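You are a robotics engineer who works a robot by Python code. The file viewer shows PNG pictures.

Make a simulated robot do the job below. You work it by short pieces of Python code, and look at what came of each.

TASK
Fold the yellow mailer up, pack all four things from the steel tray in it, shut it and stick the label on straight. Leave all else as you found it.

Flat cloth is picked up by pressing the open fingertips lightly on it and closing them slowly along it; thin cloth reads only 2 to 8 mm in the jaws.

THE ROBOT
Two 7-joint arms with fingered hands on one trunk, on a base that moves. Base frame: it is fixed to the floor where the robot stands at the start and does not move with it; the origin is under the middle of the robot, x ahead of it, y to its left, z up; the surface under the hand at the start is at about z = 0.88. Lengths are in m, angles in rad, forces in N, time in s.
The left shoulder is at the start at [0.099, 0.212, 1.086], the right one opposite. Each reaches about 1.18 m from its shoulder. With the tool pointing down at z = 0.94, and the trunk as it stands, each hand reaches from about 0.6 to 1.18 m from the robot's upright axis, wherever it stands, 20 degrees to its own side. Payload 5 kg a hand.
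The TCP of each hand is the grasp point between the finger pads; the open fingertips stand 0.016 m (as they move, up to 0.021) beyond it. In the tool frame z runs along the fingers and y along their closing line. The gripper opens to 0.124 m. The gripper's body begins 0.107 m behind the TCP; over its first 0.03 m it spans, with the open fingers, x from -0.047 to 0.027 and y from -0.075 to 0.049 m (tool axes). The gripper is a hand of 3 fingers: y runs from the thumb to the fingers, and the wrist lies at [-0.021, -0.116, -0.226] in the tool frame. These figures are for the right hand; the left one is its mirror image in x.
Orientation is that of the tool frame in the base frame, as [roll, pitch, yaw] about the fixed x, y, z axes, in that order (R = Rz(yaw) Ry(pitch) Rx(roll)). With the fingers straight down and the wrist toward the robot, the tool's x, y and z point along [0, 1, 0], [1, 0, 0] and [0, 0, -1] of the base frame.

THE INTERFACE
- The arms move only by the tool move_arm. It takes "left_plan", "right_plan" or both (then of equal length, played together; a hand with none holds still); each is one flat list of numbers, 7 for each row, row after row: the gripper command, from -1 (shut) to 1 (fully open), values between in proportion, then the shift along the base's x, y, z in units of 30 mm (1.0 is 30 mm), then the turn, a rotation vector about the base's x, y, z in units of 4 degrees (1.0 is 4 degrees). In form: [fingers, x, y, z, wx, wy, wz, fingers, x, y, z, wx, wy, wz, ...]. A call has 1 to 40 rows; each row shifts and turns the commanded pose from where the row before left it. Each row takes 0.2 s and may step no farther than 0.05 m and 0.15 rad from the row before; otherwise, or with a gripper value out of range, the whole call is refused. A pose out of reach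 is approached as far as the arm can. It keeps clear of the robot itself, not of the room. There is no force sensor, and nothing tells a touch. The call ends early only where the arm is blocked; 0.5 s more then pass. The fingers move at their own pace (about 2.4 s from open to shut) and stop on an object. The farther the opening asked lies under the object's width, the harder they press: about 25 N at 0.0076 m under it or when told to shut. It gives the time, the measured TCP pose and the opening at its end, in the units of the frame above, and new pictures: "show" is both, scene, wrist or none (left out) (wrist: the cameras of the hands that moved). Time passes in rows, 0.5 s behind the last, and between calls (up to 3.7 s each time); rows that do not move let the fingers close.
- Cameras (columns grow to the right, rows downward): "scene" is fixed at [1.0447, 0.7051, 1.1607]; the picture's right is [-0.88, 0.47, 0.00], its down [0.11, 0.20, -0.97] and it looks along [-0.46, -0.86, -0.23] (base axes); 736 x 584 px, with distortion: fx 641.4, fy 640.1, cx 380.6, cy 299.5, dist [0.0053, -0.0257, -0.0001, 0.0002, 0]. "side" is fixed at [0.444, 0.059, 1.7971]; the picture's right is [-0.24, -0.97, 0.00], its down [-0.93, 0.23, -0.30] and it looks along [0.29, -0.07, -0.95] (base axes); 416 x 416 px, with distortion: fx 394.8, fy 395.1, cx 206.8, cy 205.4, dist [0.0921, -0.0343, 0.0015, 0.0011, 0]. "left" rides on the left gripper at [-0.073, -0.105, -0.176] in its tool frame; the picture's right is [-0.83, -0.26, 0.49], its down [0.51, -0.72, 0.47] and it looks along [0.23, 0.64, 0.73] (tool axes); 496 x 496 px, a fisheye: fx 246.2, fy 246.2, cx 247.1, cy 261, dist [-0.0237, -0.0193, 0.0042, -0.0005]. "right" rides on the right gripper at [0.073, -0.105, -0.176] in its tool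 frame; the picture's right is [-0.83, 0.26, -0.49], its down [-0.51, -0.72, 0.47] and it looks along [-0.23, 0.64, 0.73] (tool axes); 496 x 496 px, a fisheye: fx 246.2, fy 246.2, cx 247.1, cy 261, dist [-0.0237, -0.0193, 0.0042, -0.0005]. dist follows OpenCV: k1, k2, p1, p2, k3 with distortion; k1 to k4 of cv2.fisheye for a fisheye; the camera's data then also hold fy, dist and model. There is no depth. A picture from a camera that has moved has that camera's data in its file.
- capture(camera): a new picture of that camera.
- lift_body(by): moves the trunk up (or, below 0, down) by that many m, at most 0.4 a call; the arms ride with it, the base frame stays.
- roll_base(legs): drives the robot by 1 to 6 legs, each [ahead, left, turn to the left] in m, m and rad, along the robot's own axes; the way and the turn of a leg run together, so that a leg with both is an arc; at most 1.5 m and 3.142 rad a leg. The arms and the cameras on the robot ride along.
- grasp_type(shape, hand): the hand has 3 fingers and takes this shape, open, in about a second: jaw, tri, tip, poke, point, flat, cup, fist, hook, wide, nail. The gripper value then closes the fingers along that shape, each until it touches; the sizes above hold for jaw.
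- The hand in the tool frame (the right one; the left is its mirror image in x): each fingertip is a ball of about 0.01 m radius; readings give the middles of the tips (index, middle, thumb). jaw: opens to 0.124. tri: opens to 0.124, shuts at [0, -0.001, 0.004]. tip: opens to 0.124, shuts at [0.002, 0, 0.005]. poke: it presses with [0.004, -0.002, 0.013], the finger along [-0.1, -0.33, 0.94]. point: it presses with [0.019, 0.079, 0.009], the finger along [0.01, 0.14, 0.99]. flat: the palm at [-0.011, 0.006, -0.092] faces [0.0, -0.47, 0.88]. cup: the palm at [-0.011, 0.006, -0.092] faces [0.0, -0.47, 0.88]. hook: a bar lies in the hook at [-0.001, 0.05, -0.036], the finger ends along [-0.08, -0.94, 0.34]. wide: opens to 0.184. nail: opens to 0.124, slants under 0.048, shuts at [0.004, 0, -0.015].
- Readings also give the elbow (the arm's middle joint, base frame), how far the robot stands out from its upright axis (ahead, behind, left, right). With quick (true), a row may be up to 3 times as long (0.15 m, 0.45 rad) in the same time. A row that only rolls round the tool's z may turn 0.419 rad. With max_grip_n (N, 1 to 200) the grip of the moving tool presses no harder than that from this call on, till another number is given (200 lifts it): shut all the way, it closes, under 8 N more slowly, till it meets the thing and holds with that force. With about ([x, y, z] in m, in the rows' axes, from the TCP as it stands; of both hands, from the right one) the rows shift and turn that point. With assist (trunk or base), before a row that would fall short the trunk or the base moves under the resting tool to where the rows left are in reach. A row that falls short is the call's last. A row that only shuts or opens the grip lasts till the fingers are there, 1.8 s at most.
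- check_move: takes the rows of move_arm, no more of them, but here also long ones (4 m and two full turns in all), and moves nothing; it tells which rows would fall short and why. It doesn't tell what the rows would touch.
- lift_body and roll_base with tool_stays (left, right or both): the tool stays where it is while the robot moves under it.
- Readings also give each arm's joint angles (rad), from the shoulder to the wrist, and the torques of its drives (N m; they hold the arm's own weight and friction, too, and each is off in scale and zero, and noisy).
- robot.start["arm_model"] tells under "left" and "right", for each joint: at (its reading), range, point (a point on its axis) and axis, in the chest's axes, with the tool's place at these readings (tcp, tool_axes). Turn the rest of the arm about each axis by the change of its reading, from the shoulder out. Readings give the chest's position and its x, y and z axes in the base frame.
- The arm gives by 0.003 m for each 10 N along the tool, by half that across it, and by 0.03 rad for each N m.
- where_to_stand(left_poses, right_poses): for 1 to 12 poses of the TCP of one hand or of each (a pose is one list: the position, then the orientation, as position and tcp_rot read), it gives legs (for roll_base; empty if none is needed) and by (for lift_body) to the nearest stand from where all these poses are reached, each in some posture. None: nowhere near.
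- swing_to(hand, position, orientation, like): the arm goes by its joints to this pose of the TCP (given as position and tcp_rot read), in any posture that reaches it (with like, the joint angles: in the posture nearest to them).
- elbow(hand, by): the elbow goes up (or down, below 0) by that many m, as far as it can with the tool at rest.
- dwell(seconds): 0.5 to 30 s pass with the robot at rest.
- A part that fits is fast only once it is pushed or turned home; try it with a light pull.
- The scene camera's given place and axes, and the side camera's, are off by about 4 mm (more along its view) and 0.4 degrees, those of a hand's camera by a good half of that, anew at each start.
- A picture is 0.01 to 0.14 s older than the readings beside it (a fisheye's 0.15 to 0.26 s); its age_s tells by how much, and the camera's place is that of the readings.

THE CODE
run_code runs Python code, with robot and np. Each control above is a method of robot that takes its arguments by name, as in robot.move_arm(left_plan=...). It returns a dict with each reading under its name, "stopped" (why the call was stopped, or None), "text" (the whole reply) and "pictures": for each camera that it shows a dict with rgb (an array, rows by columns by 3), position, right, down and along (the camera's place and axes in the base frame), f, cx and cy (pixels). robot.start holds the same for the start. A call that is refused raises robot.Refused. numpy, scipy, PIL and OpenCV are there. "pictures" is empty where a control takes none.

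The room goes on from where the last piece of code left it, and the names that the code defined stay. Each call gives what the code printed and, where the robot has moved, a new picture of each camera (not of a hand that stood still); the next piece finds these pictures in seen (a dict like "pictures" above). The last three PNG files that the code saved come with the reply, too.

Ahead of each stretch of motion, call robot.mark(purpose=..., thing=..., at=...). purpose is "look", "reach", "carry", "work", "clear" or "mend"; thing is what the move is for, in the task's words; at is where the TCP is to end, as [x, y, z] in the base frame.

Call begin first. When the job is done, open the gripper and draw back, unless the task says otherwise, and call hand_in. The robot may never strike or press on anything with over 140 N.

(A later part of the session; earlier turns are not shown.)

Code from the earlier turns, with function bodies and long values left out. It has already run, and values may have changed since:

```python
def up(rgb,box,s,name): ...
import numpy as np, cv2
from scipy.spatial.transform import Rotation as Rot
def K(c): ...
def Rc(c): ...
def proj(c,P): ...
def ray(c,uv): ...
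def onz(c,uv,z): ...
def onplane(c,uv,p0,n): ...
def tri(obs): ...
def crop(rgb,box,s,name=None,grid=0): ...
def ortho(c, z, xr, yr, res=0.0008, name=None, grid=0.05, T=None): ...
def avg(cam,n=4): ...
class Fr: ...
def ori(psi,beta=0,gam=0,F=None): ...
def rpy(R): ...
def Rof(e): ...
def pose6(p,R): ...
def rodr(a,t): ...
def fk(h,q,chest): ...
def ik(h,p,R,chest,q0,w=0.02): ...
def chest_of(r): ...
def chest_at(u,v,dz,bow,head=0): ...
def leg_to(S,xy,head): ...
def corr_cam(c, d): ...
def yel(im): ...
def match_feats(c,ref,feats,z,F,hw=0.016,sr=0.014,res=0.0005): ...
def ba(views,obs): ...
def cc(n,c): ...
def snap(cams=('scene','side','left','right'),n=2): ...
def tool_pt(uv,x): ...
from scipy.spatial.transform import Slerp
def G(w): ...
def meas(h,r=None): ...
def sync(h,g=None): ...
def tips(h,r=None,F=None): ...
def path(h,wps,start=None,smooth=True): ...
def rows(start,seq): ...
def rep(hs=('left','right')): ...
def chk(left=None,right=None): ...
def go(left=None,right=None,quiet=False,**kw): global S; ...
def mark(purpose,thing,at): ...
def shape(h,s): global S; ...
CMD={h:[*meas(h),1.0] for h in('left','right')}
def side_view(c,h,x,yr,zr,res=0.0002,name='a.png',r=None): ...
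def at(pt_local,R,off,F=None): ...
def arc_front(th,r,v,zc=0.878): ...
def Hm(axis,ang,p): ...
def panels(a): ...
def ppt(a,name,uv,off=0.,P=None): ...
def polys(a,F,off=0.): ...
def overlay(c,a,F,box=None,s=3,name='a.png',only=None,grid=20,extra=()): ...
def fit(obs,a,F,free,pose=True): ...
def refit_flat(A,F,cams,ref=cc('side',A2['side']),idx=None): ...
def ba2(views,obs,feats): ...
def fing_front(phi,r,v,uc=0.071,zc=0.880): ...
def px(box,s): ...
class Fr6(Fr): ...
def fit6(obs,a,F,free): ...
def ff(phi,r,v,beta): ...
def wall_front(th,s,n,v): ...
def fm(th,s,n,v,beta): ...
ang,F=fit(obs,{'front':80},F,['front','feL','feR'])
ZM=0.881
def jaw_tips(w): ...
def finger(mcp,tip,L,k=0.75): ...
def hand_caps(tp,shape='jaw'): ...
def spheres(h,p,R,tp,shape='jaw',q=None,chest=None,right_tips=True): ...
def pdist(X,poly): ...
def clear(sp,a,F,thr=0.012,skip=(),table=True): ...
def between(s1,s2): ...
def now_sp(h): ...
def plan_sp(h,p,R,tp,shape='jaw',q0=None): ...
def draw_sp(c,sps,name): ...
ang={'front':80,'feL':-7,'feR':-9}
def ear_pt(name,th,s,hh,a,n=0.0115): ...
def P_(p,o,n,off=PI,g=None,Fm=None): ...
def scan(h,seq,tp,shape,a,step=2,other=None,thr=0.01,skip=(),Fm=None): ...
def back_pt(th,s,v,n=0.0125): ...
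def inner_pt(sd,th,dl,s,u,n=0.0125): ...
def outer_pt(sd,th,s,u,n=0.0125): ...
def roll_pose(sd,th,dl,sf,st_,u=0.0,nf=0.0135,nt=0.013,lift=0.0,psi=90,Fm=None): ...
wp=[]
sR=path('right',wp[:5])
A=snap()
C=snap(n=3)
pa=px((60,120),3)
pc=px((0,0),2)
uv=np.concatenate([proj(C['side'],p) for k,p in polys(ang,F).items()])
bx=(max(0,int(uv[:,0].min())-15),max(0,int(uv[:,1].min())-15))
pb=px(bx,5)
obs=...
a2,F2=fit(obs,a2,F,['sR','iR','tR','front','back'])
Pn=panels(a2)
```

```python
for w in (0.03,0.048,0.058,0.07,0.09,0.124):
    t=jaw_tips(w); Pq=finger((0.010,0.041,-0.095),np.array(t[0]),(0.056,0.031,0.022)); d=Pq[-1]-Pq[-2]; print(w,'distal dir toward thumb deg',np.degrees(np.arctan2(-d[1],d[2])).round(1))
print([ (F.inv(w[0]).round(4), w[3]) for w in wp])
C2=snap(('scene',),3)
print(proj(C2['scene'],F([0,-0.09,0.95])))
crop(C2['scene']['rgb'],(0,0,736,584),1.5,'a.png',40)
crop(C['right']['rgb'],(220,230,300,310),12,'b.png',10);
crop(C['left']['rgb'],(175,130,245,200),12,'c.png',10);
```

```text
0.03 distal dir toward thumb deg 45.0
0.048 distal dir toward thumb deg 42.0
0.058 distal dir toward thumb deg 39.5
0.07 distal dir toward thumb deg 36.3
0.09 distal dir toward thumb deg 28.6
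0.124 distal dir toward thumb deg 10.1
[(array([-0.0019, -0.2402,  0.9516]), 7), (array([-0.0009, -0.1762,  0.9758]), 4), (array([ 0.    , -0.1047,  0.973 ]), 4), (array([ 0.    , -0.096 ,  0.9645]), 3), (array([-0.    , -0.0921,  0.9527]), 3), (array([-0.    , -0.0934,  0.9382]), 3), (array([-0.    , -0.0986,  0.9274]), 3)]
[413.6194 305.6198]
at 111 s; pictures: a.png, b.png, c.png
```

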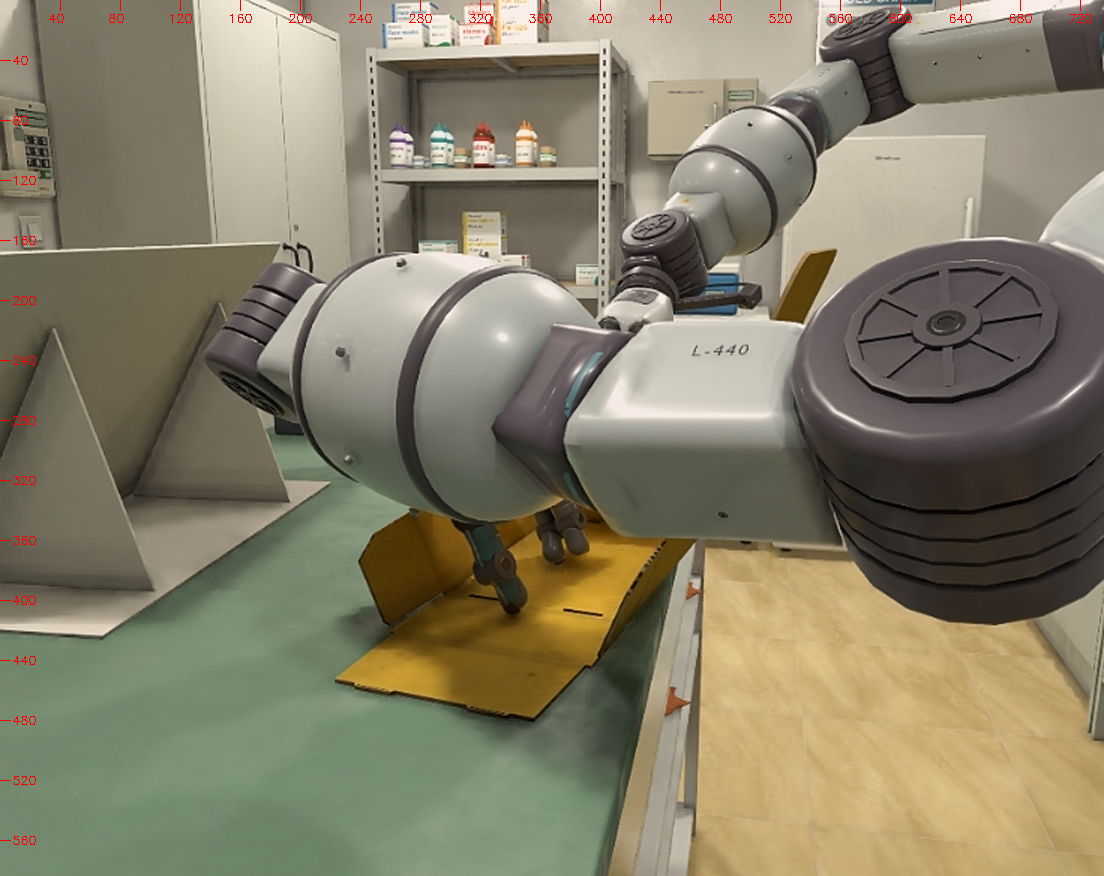

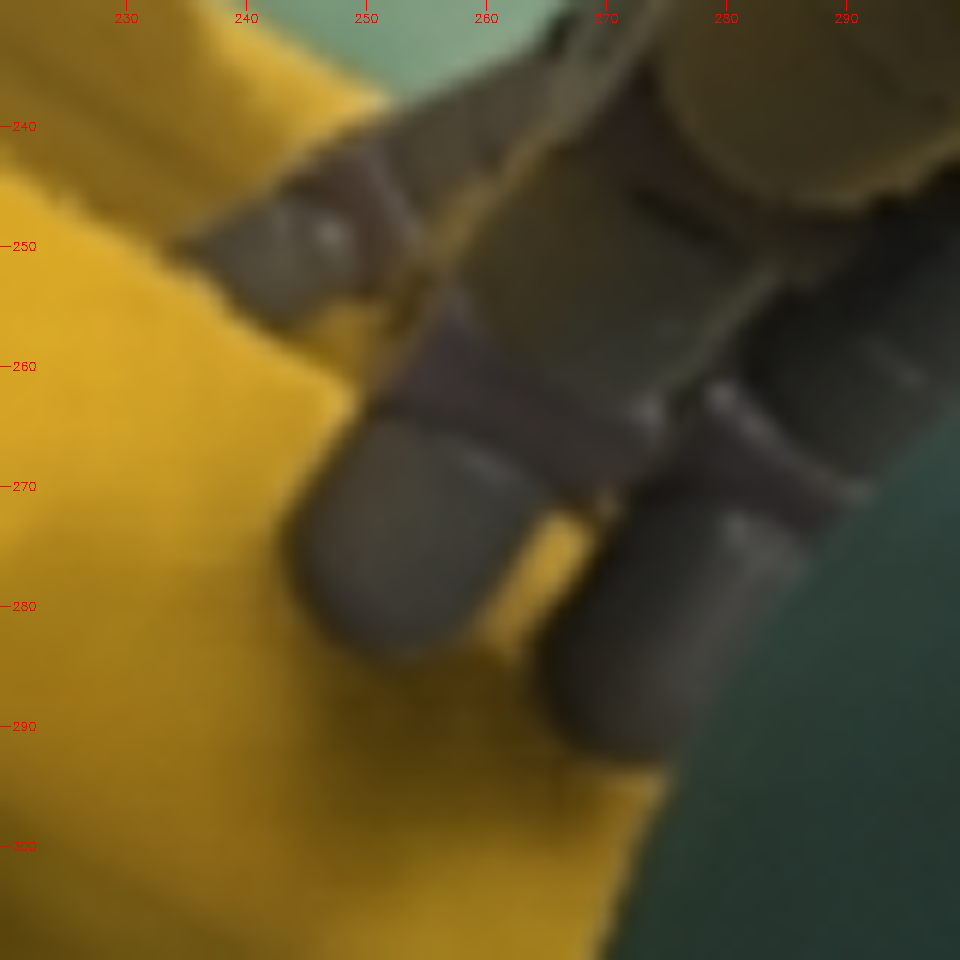

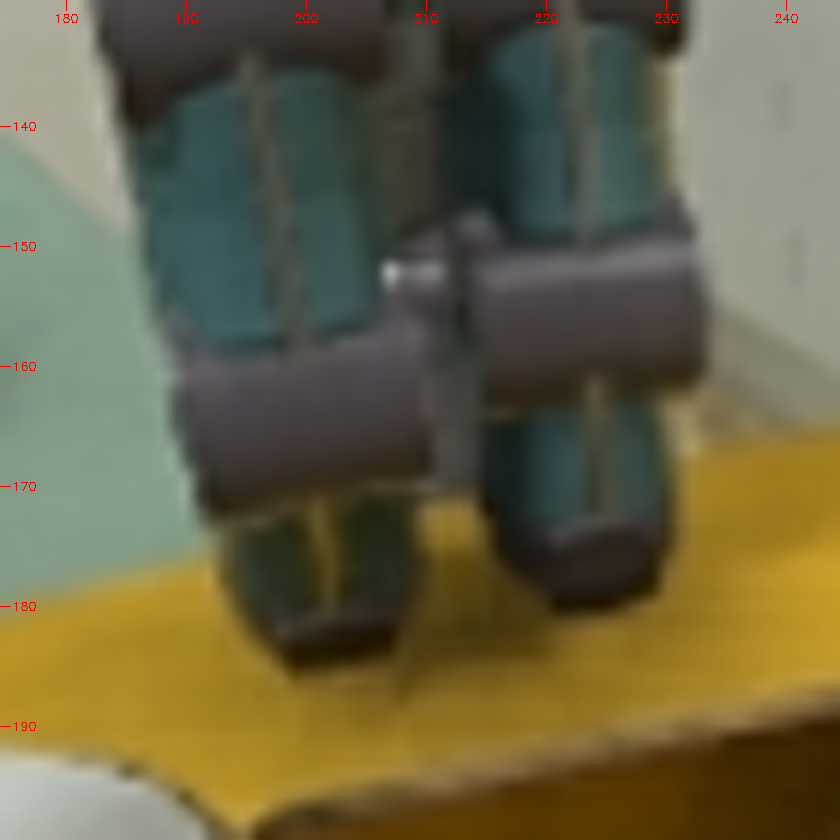

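```python
F=F2
ang.update(front=69.7,back=68.3,sR=100.5,iR=73.4,beR=122)
def roll2(sd,Pf,be,th,nt=0.013,psi=90,Fm=None):
    # finger tips' middle at Pf (local), hand leaning by be, thumb tip on the outer wall standing at th
    Fm=Fm or F; sg=1 if sd=='L' else -1
    d=np.array([0,sg*np.cos(np.radians(be)),-np.sin(np.radians(be))])
    a=outer_pt(sd,th,0,0,nt); n=np.array([0,sg*np.sin(np.radians(th)),-np.cos(np.radians(th))])
    D=((a-Pf)@n)/(d@n); Pt=Pf+D*d; R=ori(-sg*psi,be,0,F=Fm)
    return Fm((Pf+Pt)/2)-0.0045*R[:,2],R,D-0.0225,Pt
tp=tips('right',F=F); Pf0=tp[:2].mean(0); print(Pf0, F.inv(CMD['right'][0]))
for s in(0.038,0.04,0.042): print(s,inner_pt('R',100.5,73.4,s,0,0.012),inner_pt('R',88,82,s,0,0.012))
Pf1=np.array([-0.003,Pf0[1]-0.003,Pf0[2]-0.002]); Pf2=np.array([-0.002,Pf0[1]-0.018,Pf0[2]+0.001])
w1=roll2('R',Pf1,25,87); w2=roll2('R',Pf2,35,87)
print(F.inv(w1[0]),w1[2],w1[3],F.inv(w2[0]),w2[2],w2[3])
seq=path('right',[(w1[0],w1[1],G(w1[2]),2),(w2[0],w2[1],G(w2[2]),4)])
chk(right=seq)
scan('right',seq,None,'jaw',{**ang,'sR':90,'iR':80,'beR':90,'feR':90},other=now_sp('left'))
mark('mend','right side wall of the mailer',seq[-1][0])
go(right=seq)
print(tips('right',F=F))
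C=snap(('side','left','right'),n=2)
ang.update(sR=89,iR=80,feR=90,beR=90)
overlay(C['right'],ang,F,box=(60,120,420,440),s=3,name='a.png')
overlay(C['side'],ang,F,box=(160,170,290,300),s=8,name='b.png')
overlay(C['left'],ang,F,box=(110,130,330,290),s=5,name='c.png',only=('sR','iR','tR','feR','beR','back','base'));
```

```text
[ 0.0011 -0.0534  0.9734] [-0.0043 -0.0925  0.9527]
0.038 [ 0.     -0.0579  0.9753] [ 0.     -0.076   0.9797]
0.04 [ 0.     -0.0559  0.9755] [ 0.     -0.0741  0.98  ]
0.042 [ 0.     -0.0539  0.9757] [ 0.     -0.0721  0.9804]
[-0.003  -0.0948  0.9585] 0.05815615977525689 [-0.003  -0.1295  0.9373] [-0.002  -0.1029  0.9578] 0.04820430820391535 [-0.002  -0.1293  0.9339]
check: every row is in reach
right fingertips at the last pose, as now bent (base frame): [[0.611, -0.02, 0.977], [0.628, -0.037, 0.978], [0.567, -0.069, 0.932]]
0 {'mid3/iR': -11, 'idx3/iR': -11, 'mid2/iR': 1, 'th3/sR': 2, 'idx2/iR': 3} 
2 {'mid3/iR': -9, 'idx3/iR': -9, 'th3/sR': 4, 'mid2/iR': 9} 
4 {'mid3/iR': -6, 'idx3/iR': -6, 'th3/sR': 4} 
5 {'mid3/iR': -6, 'idx3/iR': -5, 'th3/sR': 4} 
end q [ 1.68  1.05 -1.96  1.85 -0.02  0.49  1.15] elbow [-0.1986 -0.6517  1.285 ]
t 113.0
right tcp [-0.0557 -0.1066  0.9597] err mm [0.4 0.1 1.9] rot [-0.1 -0.  -0.2] w 0.0487 jaw
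   tips [[-0.0583, -0.0743, 0.975], [-0.0349, -0.0781, 0.9764], [-0.0604, -0.1325, 0.9377]] tool [[0.0084, 0.0344, 0.0054], [-0.0153, 0.0356, 0.0045], [0.0, -0.0342, 0.0029]]
   q [1.689, 1.056, -1.96, 1.861, -0.014, 0.483, 1.148] tq [32.43, 4.97, 17.06, 4.67, 0.35, -0.03, -0.05]
[[-0.0099 -0.0715  0.975 ]
 [ 0.0138 -0.0711  0.9764]
 [-0.0017 -0.1292  0.9377]]
at 113 s; pictures: scene, right, side, a.png, b.png, c.png
```

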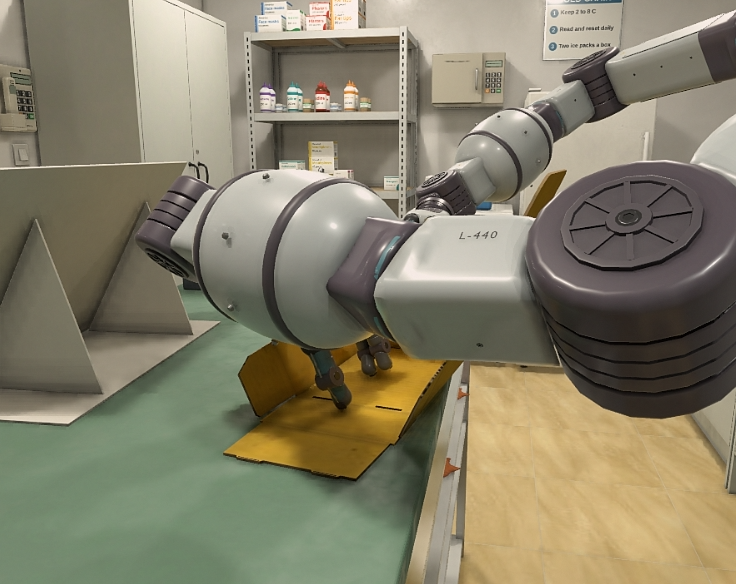

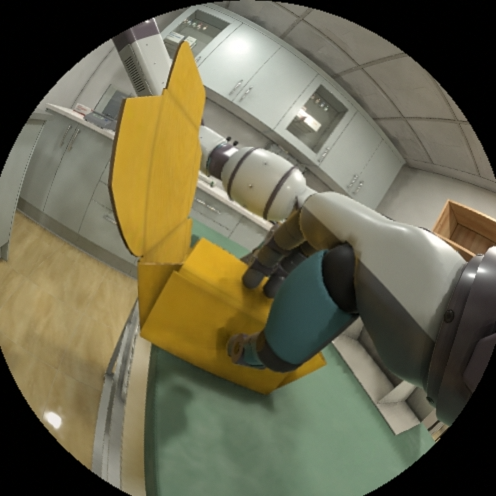

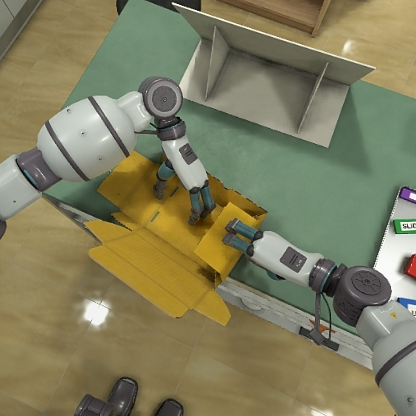

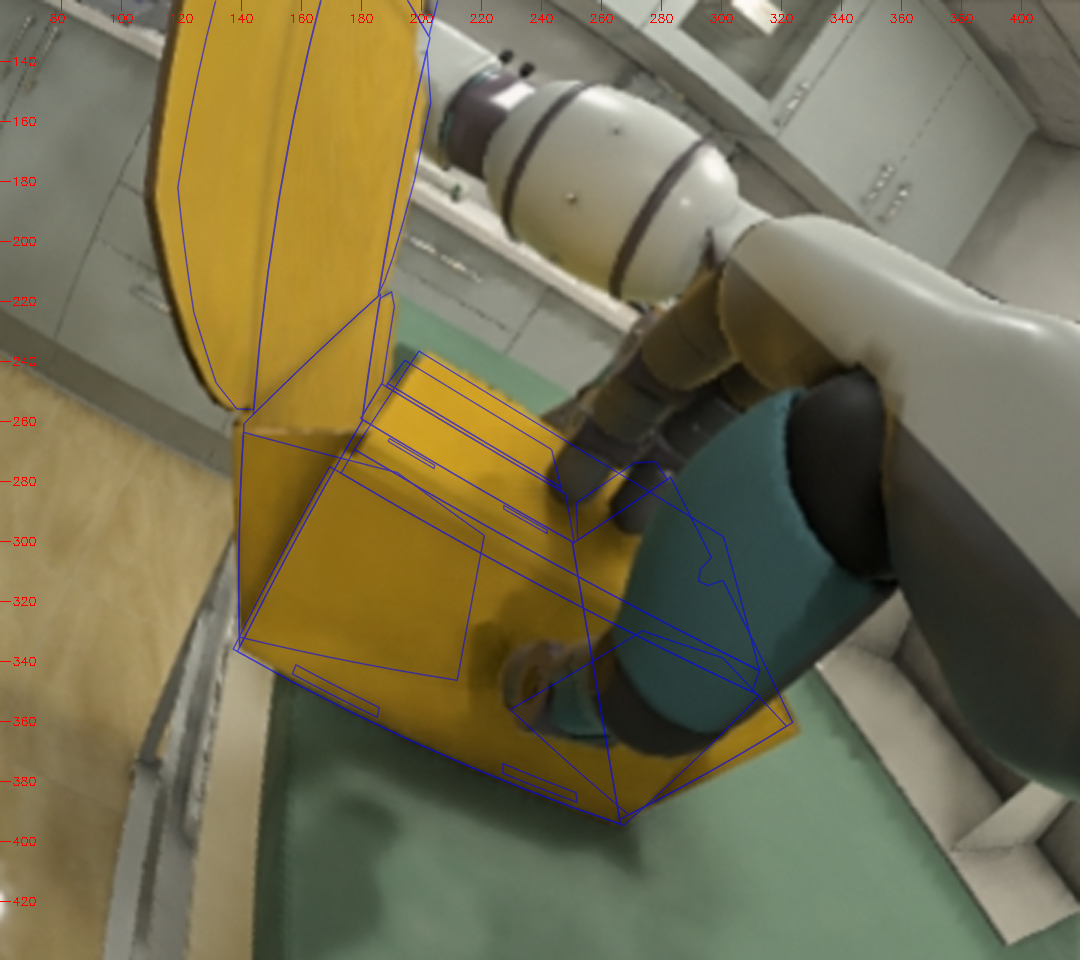

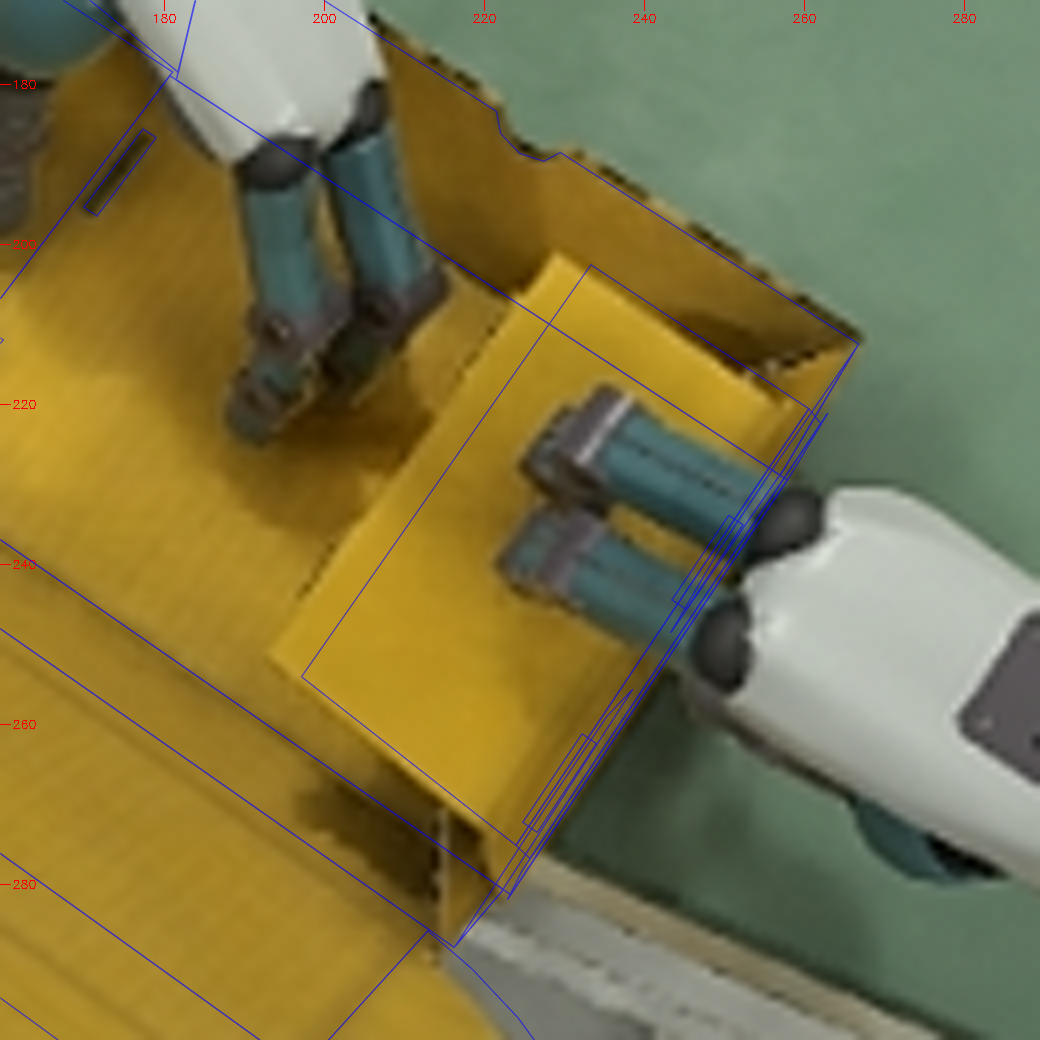

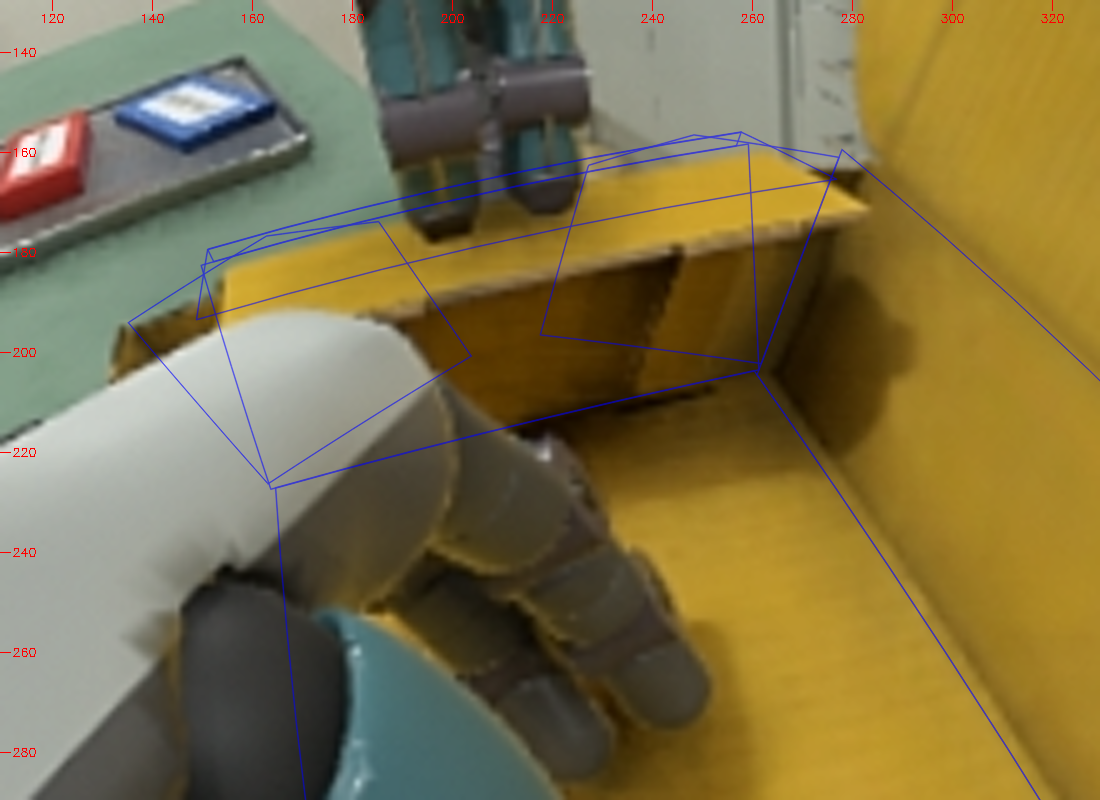

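```python
pb=px((160,170),8); pc=px((110,130),5)
obs=[(C['right'],'sR',(-0.0755,-0.1135),pa(241,647)),(C['right'],'sR',(0.0755,-0.1135),pa(622,822)),(C['right'],'sR',(-0.0755,-0.188),pa(343,457)),
(C['right'],'iR',(-0.0695,-0.267),pa(423,356)),(C['right'],'back',(-0.1495,-0.111),pa(235,423)),(C['right'],'front',(0.147,-0.111),pa(801,731)),
(C['side'],'iR',(-0.0695,-0.267),pb(272,654)),(C['side'],'iR',(0.0685,-0.267),pb(556,252)),(C['side'],'front',(0.147,-0.111),pb(860,338)),(C['side'],'back',(-0.1495,-0.111),pb(445,950)),
(C['side'],'sR',(-0.0755,-0.188),pb(494,862))]
a2,F2=fit(obs,ang,F,['sR','iR','front','back'])
a2['tR']=30
a3,F3=fit(obs,a2,F,['sR','iR','tR','front','back'])
crop(C['right']['rgb'],(120,220,240,350),8,'a.png',10)
crop(C['side']['rgb'],(185,195,275,295),11,'b.png',10)
crop(C['left']['rgb'],(180,150,300,230),9,'c.png',10);
```

```text
res [-1.   0.3  1.3  0.6 -0.9 -0.1 -0.9 -0.3  0.2 -0.6 -0.6 -0.7  0.3 -0.2  1.1 -0.8  0.7 -1.4 -0.3  0.2  0.3 -2.1]
{'sR': np.float64(94.7), 'iR': np.float64(76.9), 'front': np.float64(65.7), 'back': np.float64(65.1)} pose in B [-0.0338 -0.0047  0.    ] -10.47
res [-1.   0.2  1.3  0.6 -1.   0.2 -0.8 -0.2  0.2 -0.6 -0.6 -0.6  0.  -0.4  0.8 -1.   0.8 -1.4 -0.4  0.2  0.6 -1.9]
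{'sR': np.float64(94.1), 'iR': np.float64(75.4), 'tR': np.float64(64.6), 'front': np.float64(65.8), 'back': np.float64(65.1)} pose in B [-0.0337 -0.0048  0.    ] -10.54
at 113 s; pictures: a.png, b.png, c.png
```

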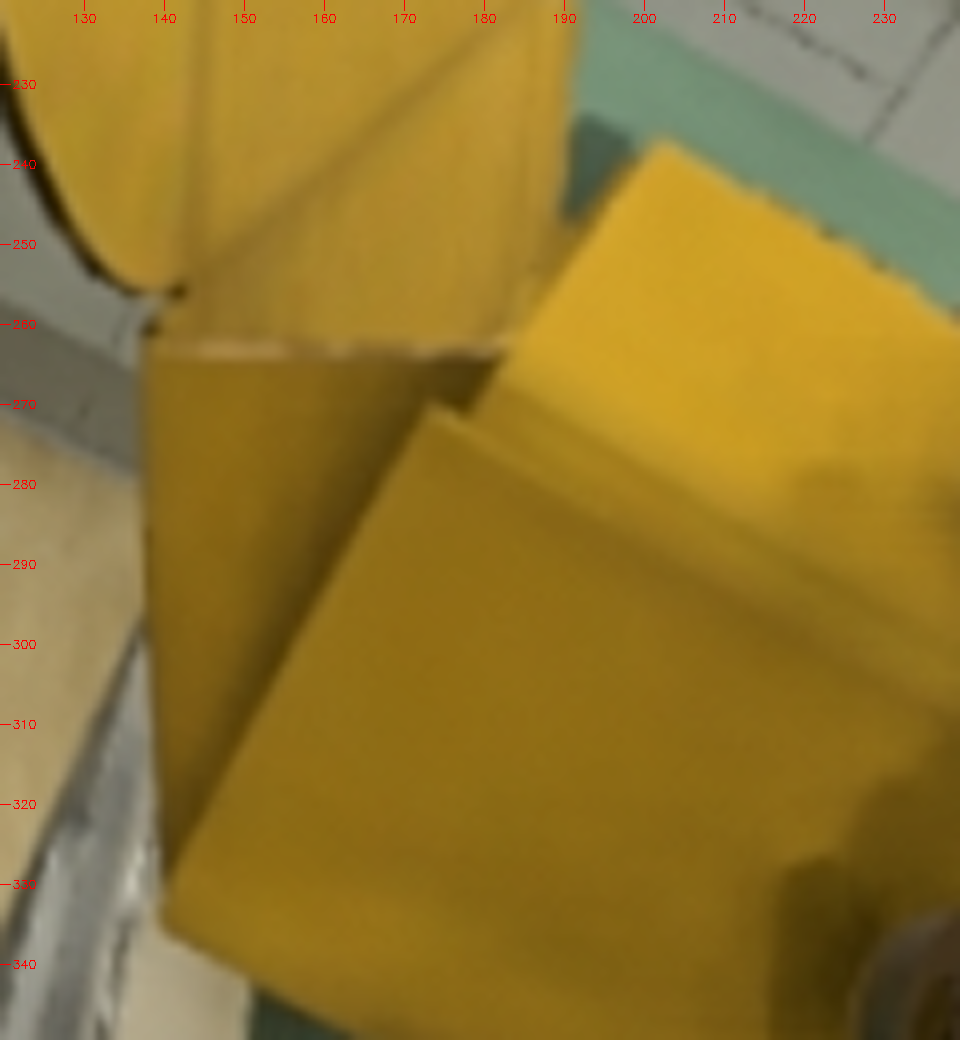

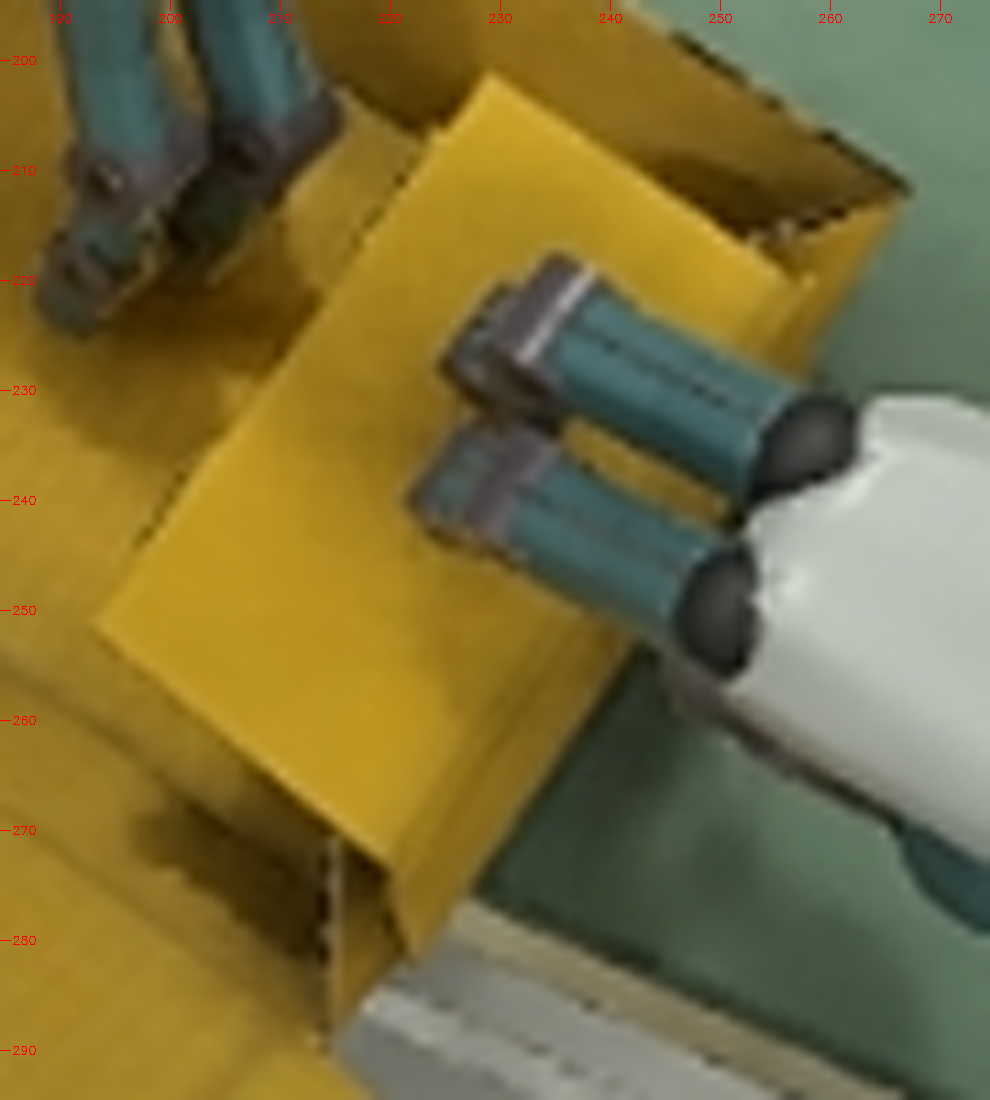

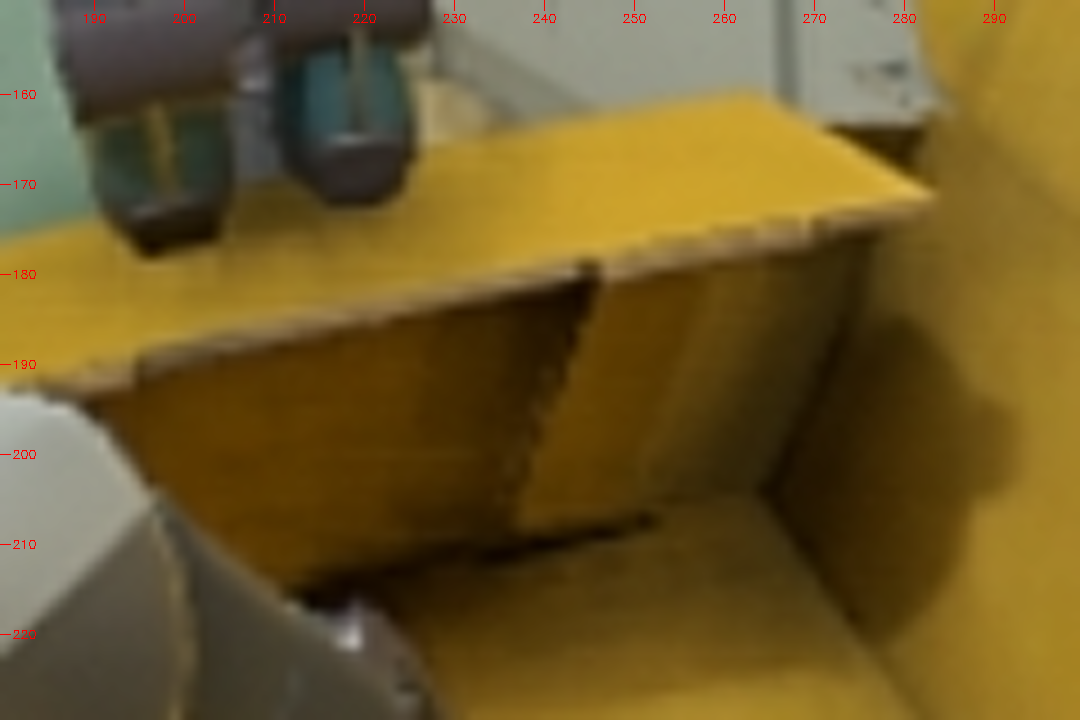

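```python
F=F2; ang.update(a2); ang.pop('tR',None); ang.update(beR=120,feR=110)
def side_pose(Pt,Pf,e,zo=-0.015,xo=0.001,Fm=None):
    Fm=Fm or F; Pt=np.array(Pt,float); Pf=np.array(Pf,float); D=np.linalg.norm(Pf-Pt); y=(Pf-Pt)/D
    z=np.array([0,-np.cos(np.radians(e)),-np.sin(np.radians(e))]); z=z-(z@y)*y; z/=np.linalg.norm(z)
    R=Fm.R@np.c_[np.cross(y,z),y,z]
    return Fm((Pt+Pf)/2)-R@np.array([xo,0,zo]),R,D-0.021
def wide_tips(w): return [[0.009,w/2+0.0098,-0.018],[-0.016,w/2+0.0105,-0.018],[0,-w/2-0.0105,-0.02]]
# right: slide in on the nails and brace
r1=roll2('R',np.array([0.0,-0.043,0.9775]),29,95,nt=0.016); r2=roll2('R',np.array([0.0,-0.041,0.970]),28,95,nt=0.016)
print(r1[2:],r2[2:])
seqR=path('right',[(r1[0],r1[1],G(r1[2]),3),(r2[0],r2[1],G(r2[2]),2)])
pL,RL,gL=CMD['left']; print(F.inv(pL))
pre=side_pose([-0.080,0.235,0.915],[0.122,0.205,0.925],22)
print(F.inv(pre[0]),pre[2])
mid=Slerp([0,1],Rot.from_matrix([RL,pre[1]]))
print(np.degrees(Rot.from_matrix(pre[1]@RL.T).magnitude()))
seqL=path('left',[(pL+[0,0,0.0],RL,gL,3),(F(F.inv(pL)+[0.004,0.012,0.06]),mid(0.03).as_matrix(),gL,3),(F([0.025,0.15,1.0]),mid(0.38).as_matrix(),0.8,5),(F([0.025,0.215,0.965]),mid(0.8).as_matrix(),1,6),(pre[0],pre[1],1,4)])
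chk(left=seqL,right=seqR)
scan('left',seqL,None,'jaw',ang,step=1,other=now_sp('right'),thr=0.015)
sp,q=plan_sp('left',pre[0],pre[1],wide_tips(0.184),'jaw'); print(clear(sp,ang,F,thr=0.02))
```

```text
(np.float64(0.07136932464409185), array([ 0.    , -0.1251,  0.932 ])) (np.float64(0.07344620054956588), array([ 0.    , -0.1257,  0.925 ]))
[0.0061 0.0762 0.8957]
[0.0191 0.2059 0.9152] 0.18346026508835406
89.15273636707047
check: every row is in reach
left fingertips at the last pose, as now bent (base frame): [[0.859, 0.09, 0.924], [0.868, 0.095, 0.902], [0.806, 0.179, 0.914]]
right fingertips at the last pose, as now bent (base frame): [[0.625, -0.013, 0.963], [0.642, -0.029, 0.964], [0.584, -0.059, 0.932]]
0 {'mid3/base': -5, 'th3/sL': -4, 'mid3/table': -1, 'th3/table': 0, 'th3/base': 5, 'idx3/base': 7, 'mid2/base': 10} 
1 {'mid3/base': -5, 'th3/sL': -4, 'mid3/table': -1, 'th3/table': 0, 'th3/base': 5, 'idx3/base': 7, 'mid2/base': 10} 
2 {'mid3/base': -5, 'th3/sL': -4, 'mid3/table': -1, 'th3/table': 0, 'th3/base': 5, 'idx3/base': 7, 'mid2/base': 10} 
3 {'mid3/base': 8, 'th3/sL': 9, 'th3/base': 15} 
17 {'mid3/feL': 11} 
18 {'mid3/feL': 4} 
19 {'mid3/feL': 3, 'idx3/feL': 6} 
20 {'idx3/feL': 4, 'mid3/feL': 5} 
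end q [ 0.83  0.89 -0.83  1.45  2.38 -0.82 -0.29] elbow [-0.4946  0.4873  1.0794]
{'idx3/feL': 19}
at 113 s; pictures: scene, side
```

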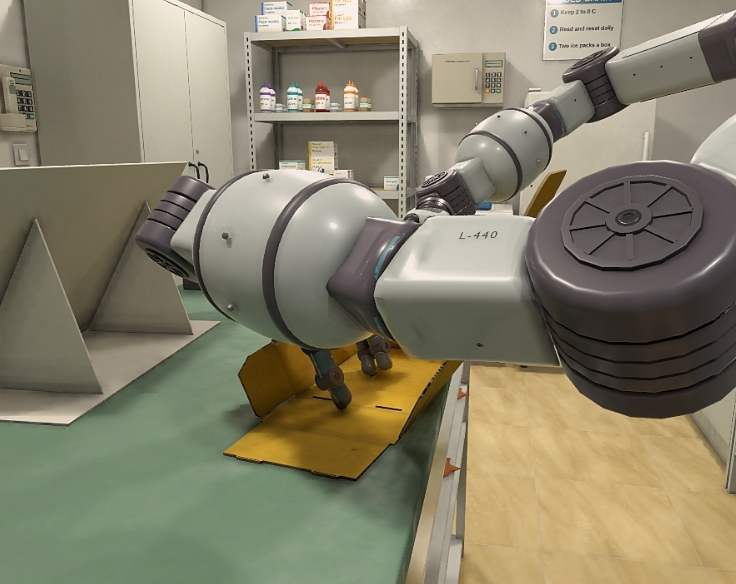

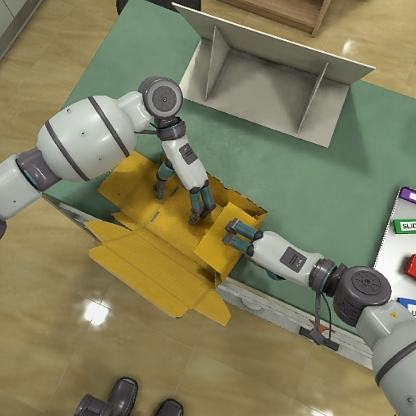

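```python
pre=side_pose([-0.080,0.250,0.915],[0.122,0.220,0.925],22)
seqL=path('left',[(pL,RL,gL,3),(F(F.inv(pL)+[0.004,0.012,0.06]),mid(0.03).as_matrix(),gL,3),(F([0.025,0.155,1.0]),mid(0.38).as_matrix(),0.8,5),(F([0.025,0.222,0.965]),mid(0.8).as_matrix(),1,6),(pre[0],pre[1],1,4)])
scan('left',seqL,None,'jaw',ang,step=2,other=now_sp('right'),thr=0.012)
mark('reach','left ears of the mailer',pre[0])
go(left=seqL,right=seqR)
shape('left','wide'); rep(('left',))
print(tips('left',F=F)); print(tips('right',F=F))
C=snap(n=2)
overlay(C['scene'],ang,F,s=3,name='a.png')
overlay(C['side'],ang,F,s=5,name='b.png')
overlay(C['left'],ang,F,box=(80,120,420,440),s=3,name='c.png');
```

```text
0 {'mid3/base': -5, 'th3/sL': -4, 'mid3/table': -1, 'th3/table': 0, 'th3/base': 5, 'idx3/base': 7, 'mid2/base': 10} 
2 {'mid3/base': -5, 'th3/sL': -4, 'mid3/table': -1, 'th3/table': 0, 'th3/base': 5, 'idx3/base': 7, 'mid2/base': 10} 
end q [ 0.82  0.88 -0.8   1.42  2.37 -0.85 -0.29] elbow [-0.4967  0.4864  1.0771]
t 118.5
left tcp [0.0263 0.211  0.9152] err mm [1.1 2.  0. ] rot [-0.3  0.   0. ] w 0.1191 jaw
   tips [[0.0906, 0.1825, 0.9251], [0.0956, 0.189, 0.9027], [-0.0435, 0.2327, 0.9104]] tool [[-0.0083, 0.0705, 0.0033], [0.0155, 0.072, 0.0047], [0.0003, -0.0732, 0.0024]]
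   q [0.681, 0.766, -0.511, 1.421, 2.128, -0.979, -0.168] tq [29.22, 23.22, 14.25, 11.73, 1.4, 0.59, 0.18]
right tcp [-0.048  -0.0872  0.9548] err mm [1.4 1.5 3.3] rot [ 0.5 -0.6  0.1] w 0.0729 jaw
   tips [[-0.0492, -0.0427, 0.9725], [-0.0243, -0.0485, 0.9729], [-0.0547, -0.1268, 0.9297]] tool [[0.0091, 0.0468, 0.0053], [-0.0165, 0.0458, 0.0045], [-0.0002, -0.0472, 0.0028]]
   q [1.813, 0.981, -2.08, 1.876, -0.096, 0.386, 1.274] tq [31.85, 3.05, 14.48, 1.48, -0.27, -0.59, 0.03]
left tcp [0.026  0.2107 0.9153] err mm [0.9 1.7 0.1] rot [-0.2 -0.  -0.1] w 0.1808 wide
   tips [[0.1229, 0.1908, 0.9348], [0.1256, 0.1989, 0.9117], [-0.0657, 0.2605, 0.9163]] tool [[-0.0086, 0.0989, -0.0173], [0.016, 0.0977, -0.0164], [0.0008, -0.1028, -0.0183]]
   q [0.681, 0.766, -0.511, 1.422, 2.128, -0.977, -0.166] tq [28.77, 22.78, 14.57, 12.17, 1.46, 0.6, 0.14]
[[ 0.1185  0.2208  0.9348]
 [ 0.1198  0.2292  0.9117]
 [-0.0796  0.255   0.9163]]
[[-0.0082 -0.0402  0.9725]
 [ 0.0174 -0.0414  0.9729]
 [ 0.0017 -0.1239  0.9297]]
at 119 s; pictures: scene, right, left, side, a.png, b.png, c.png
```

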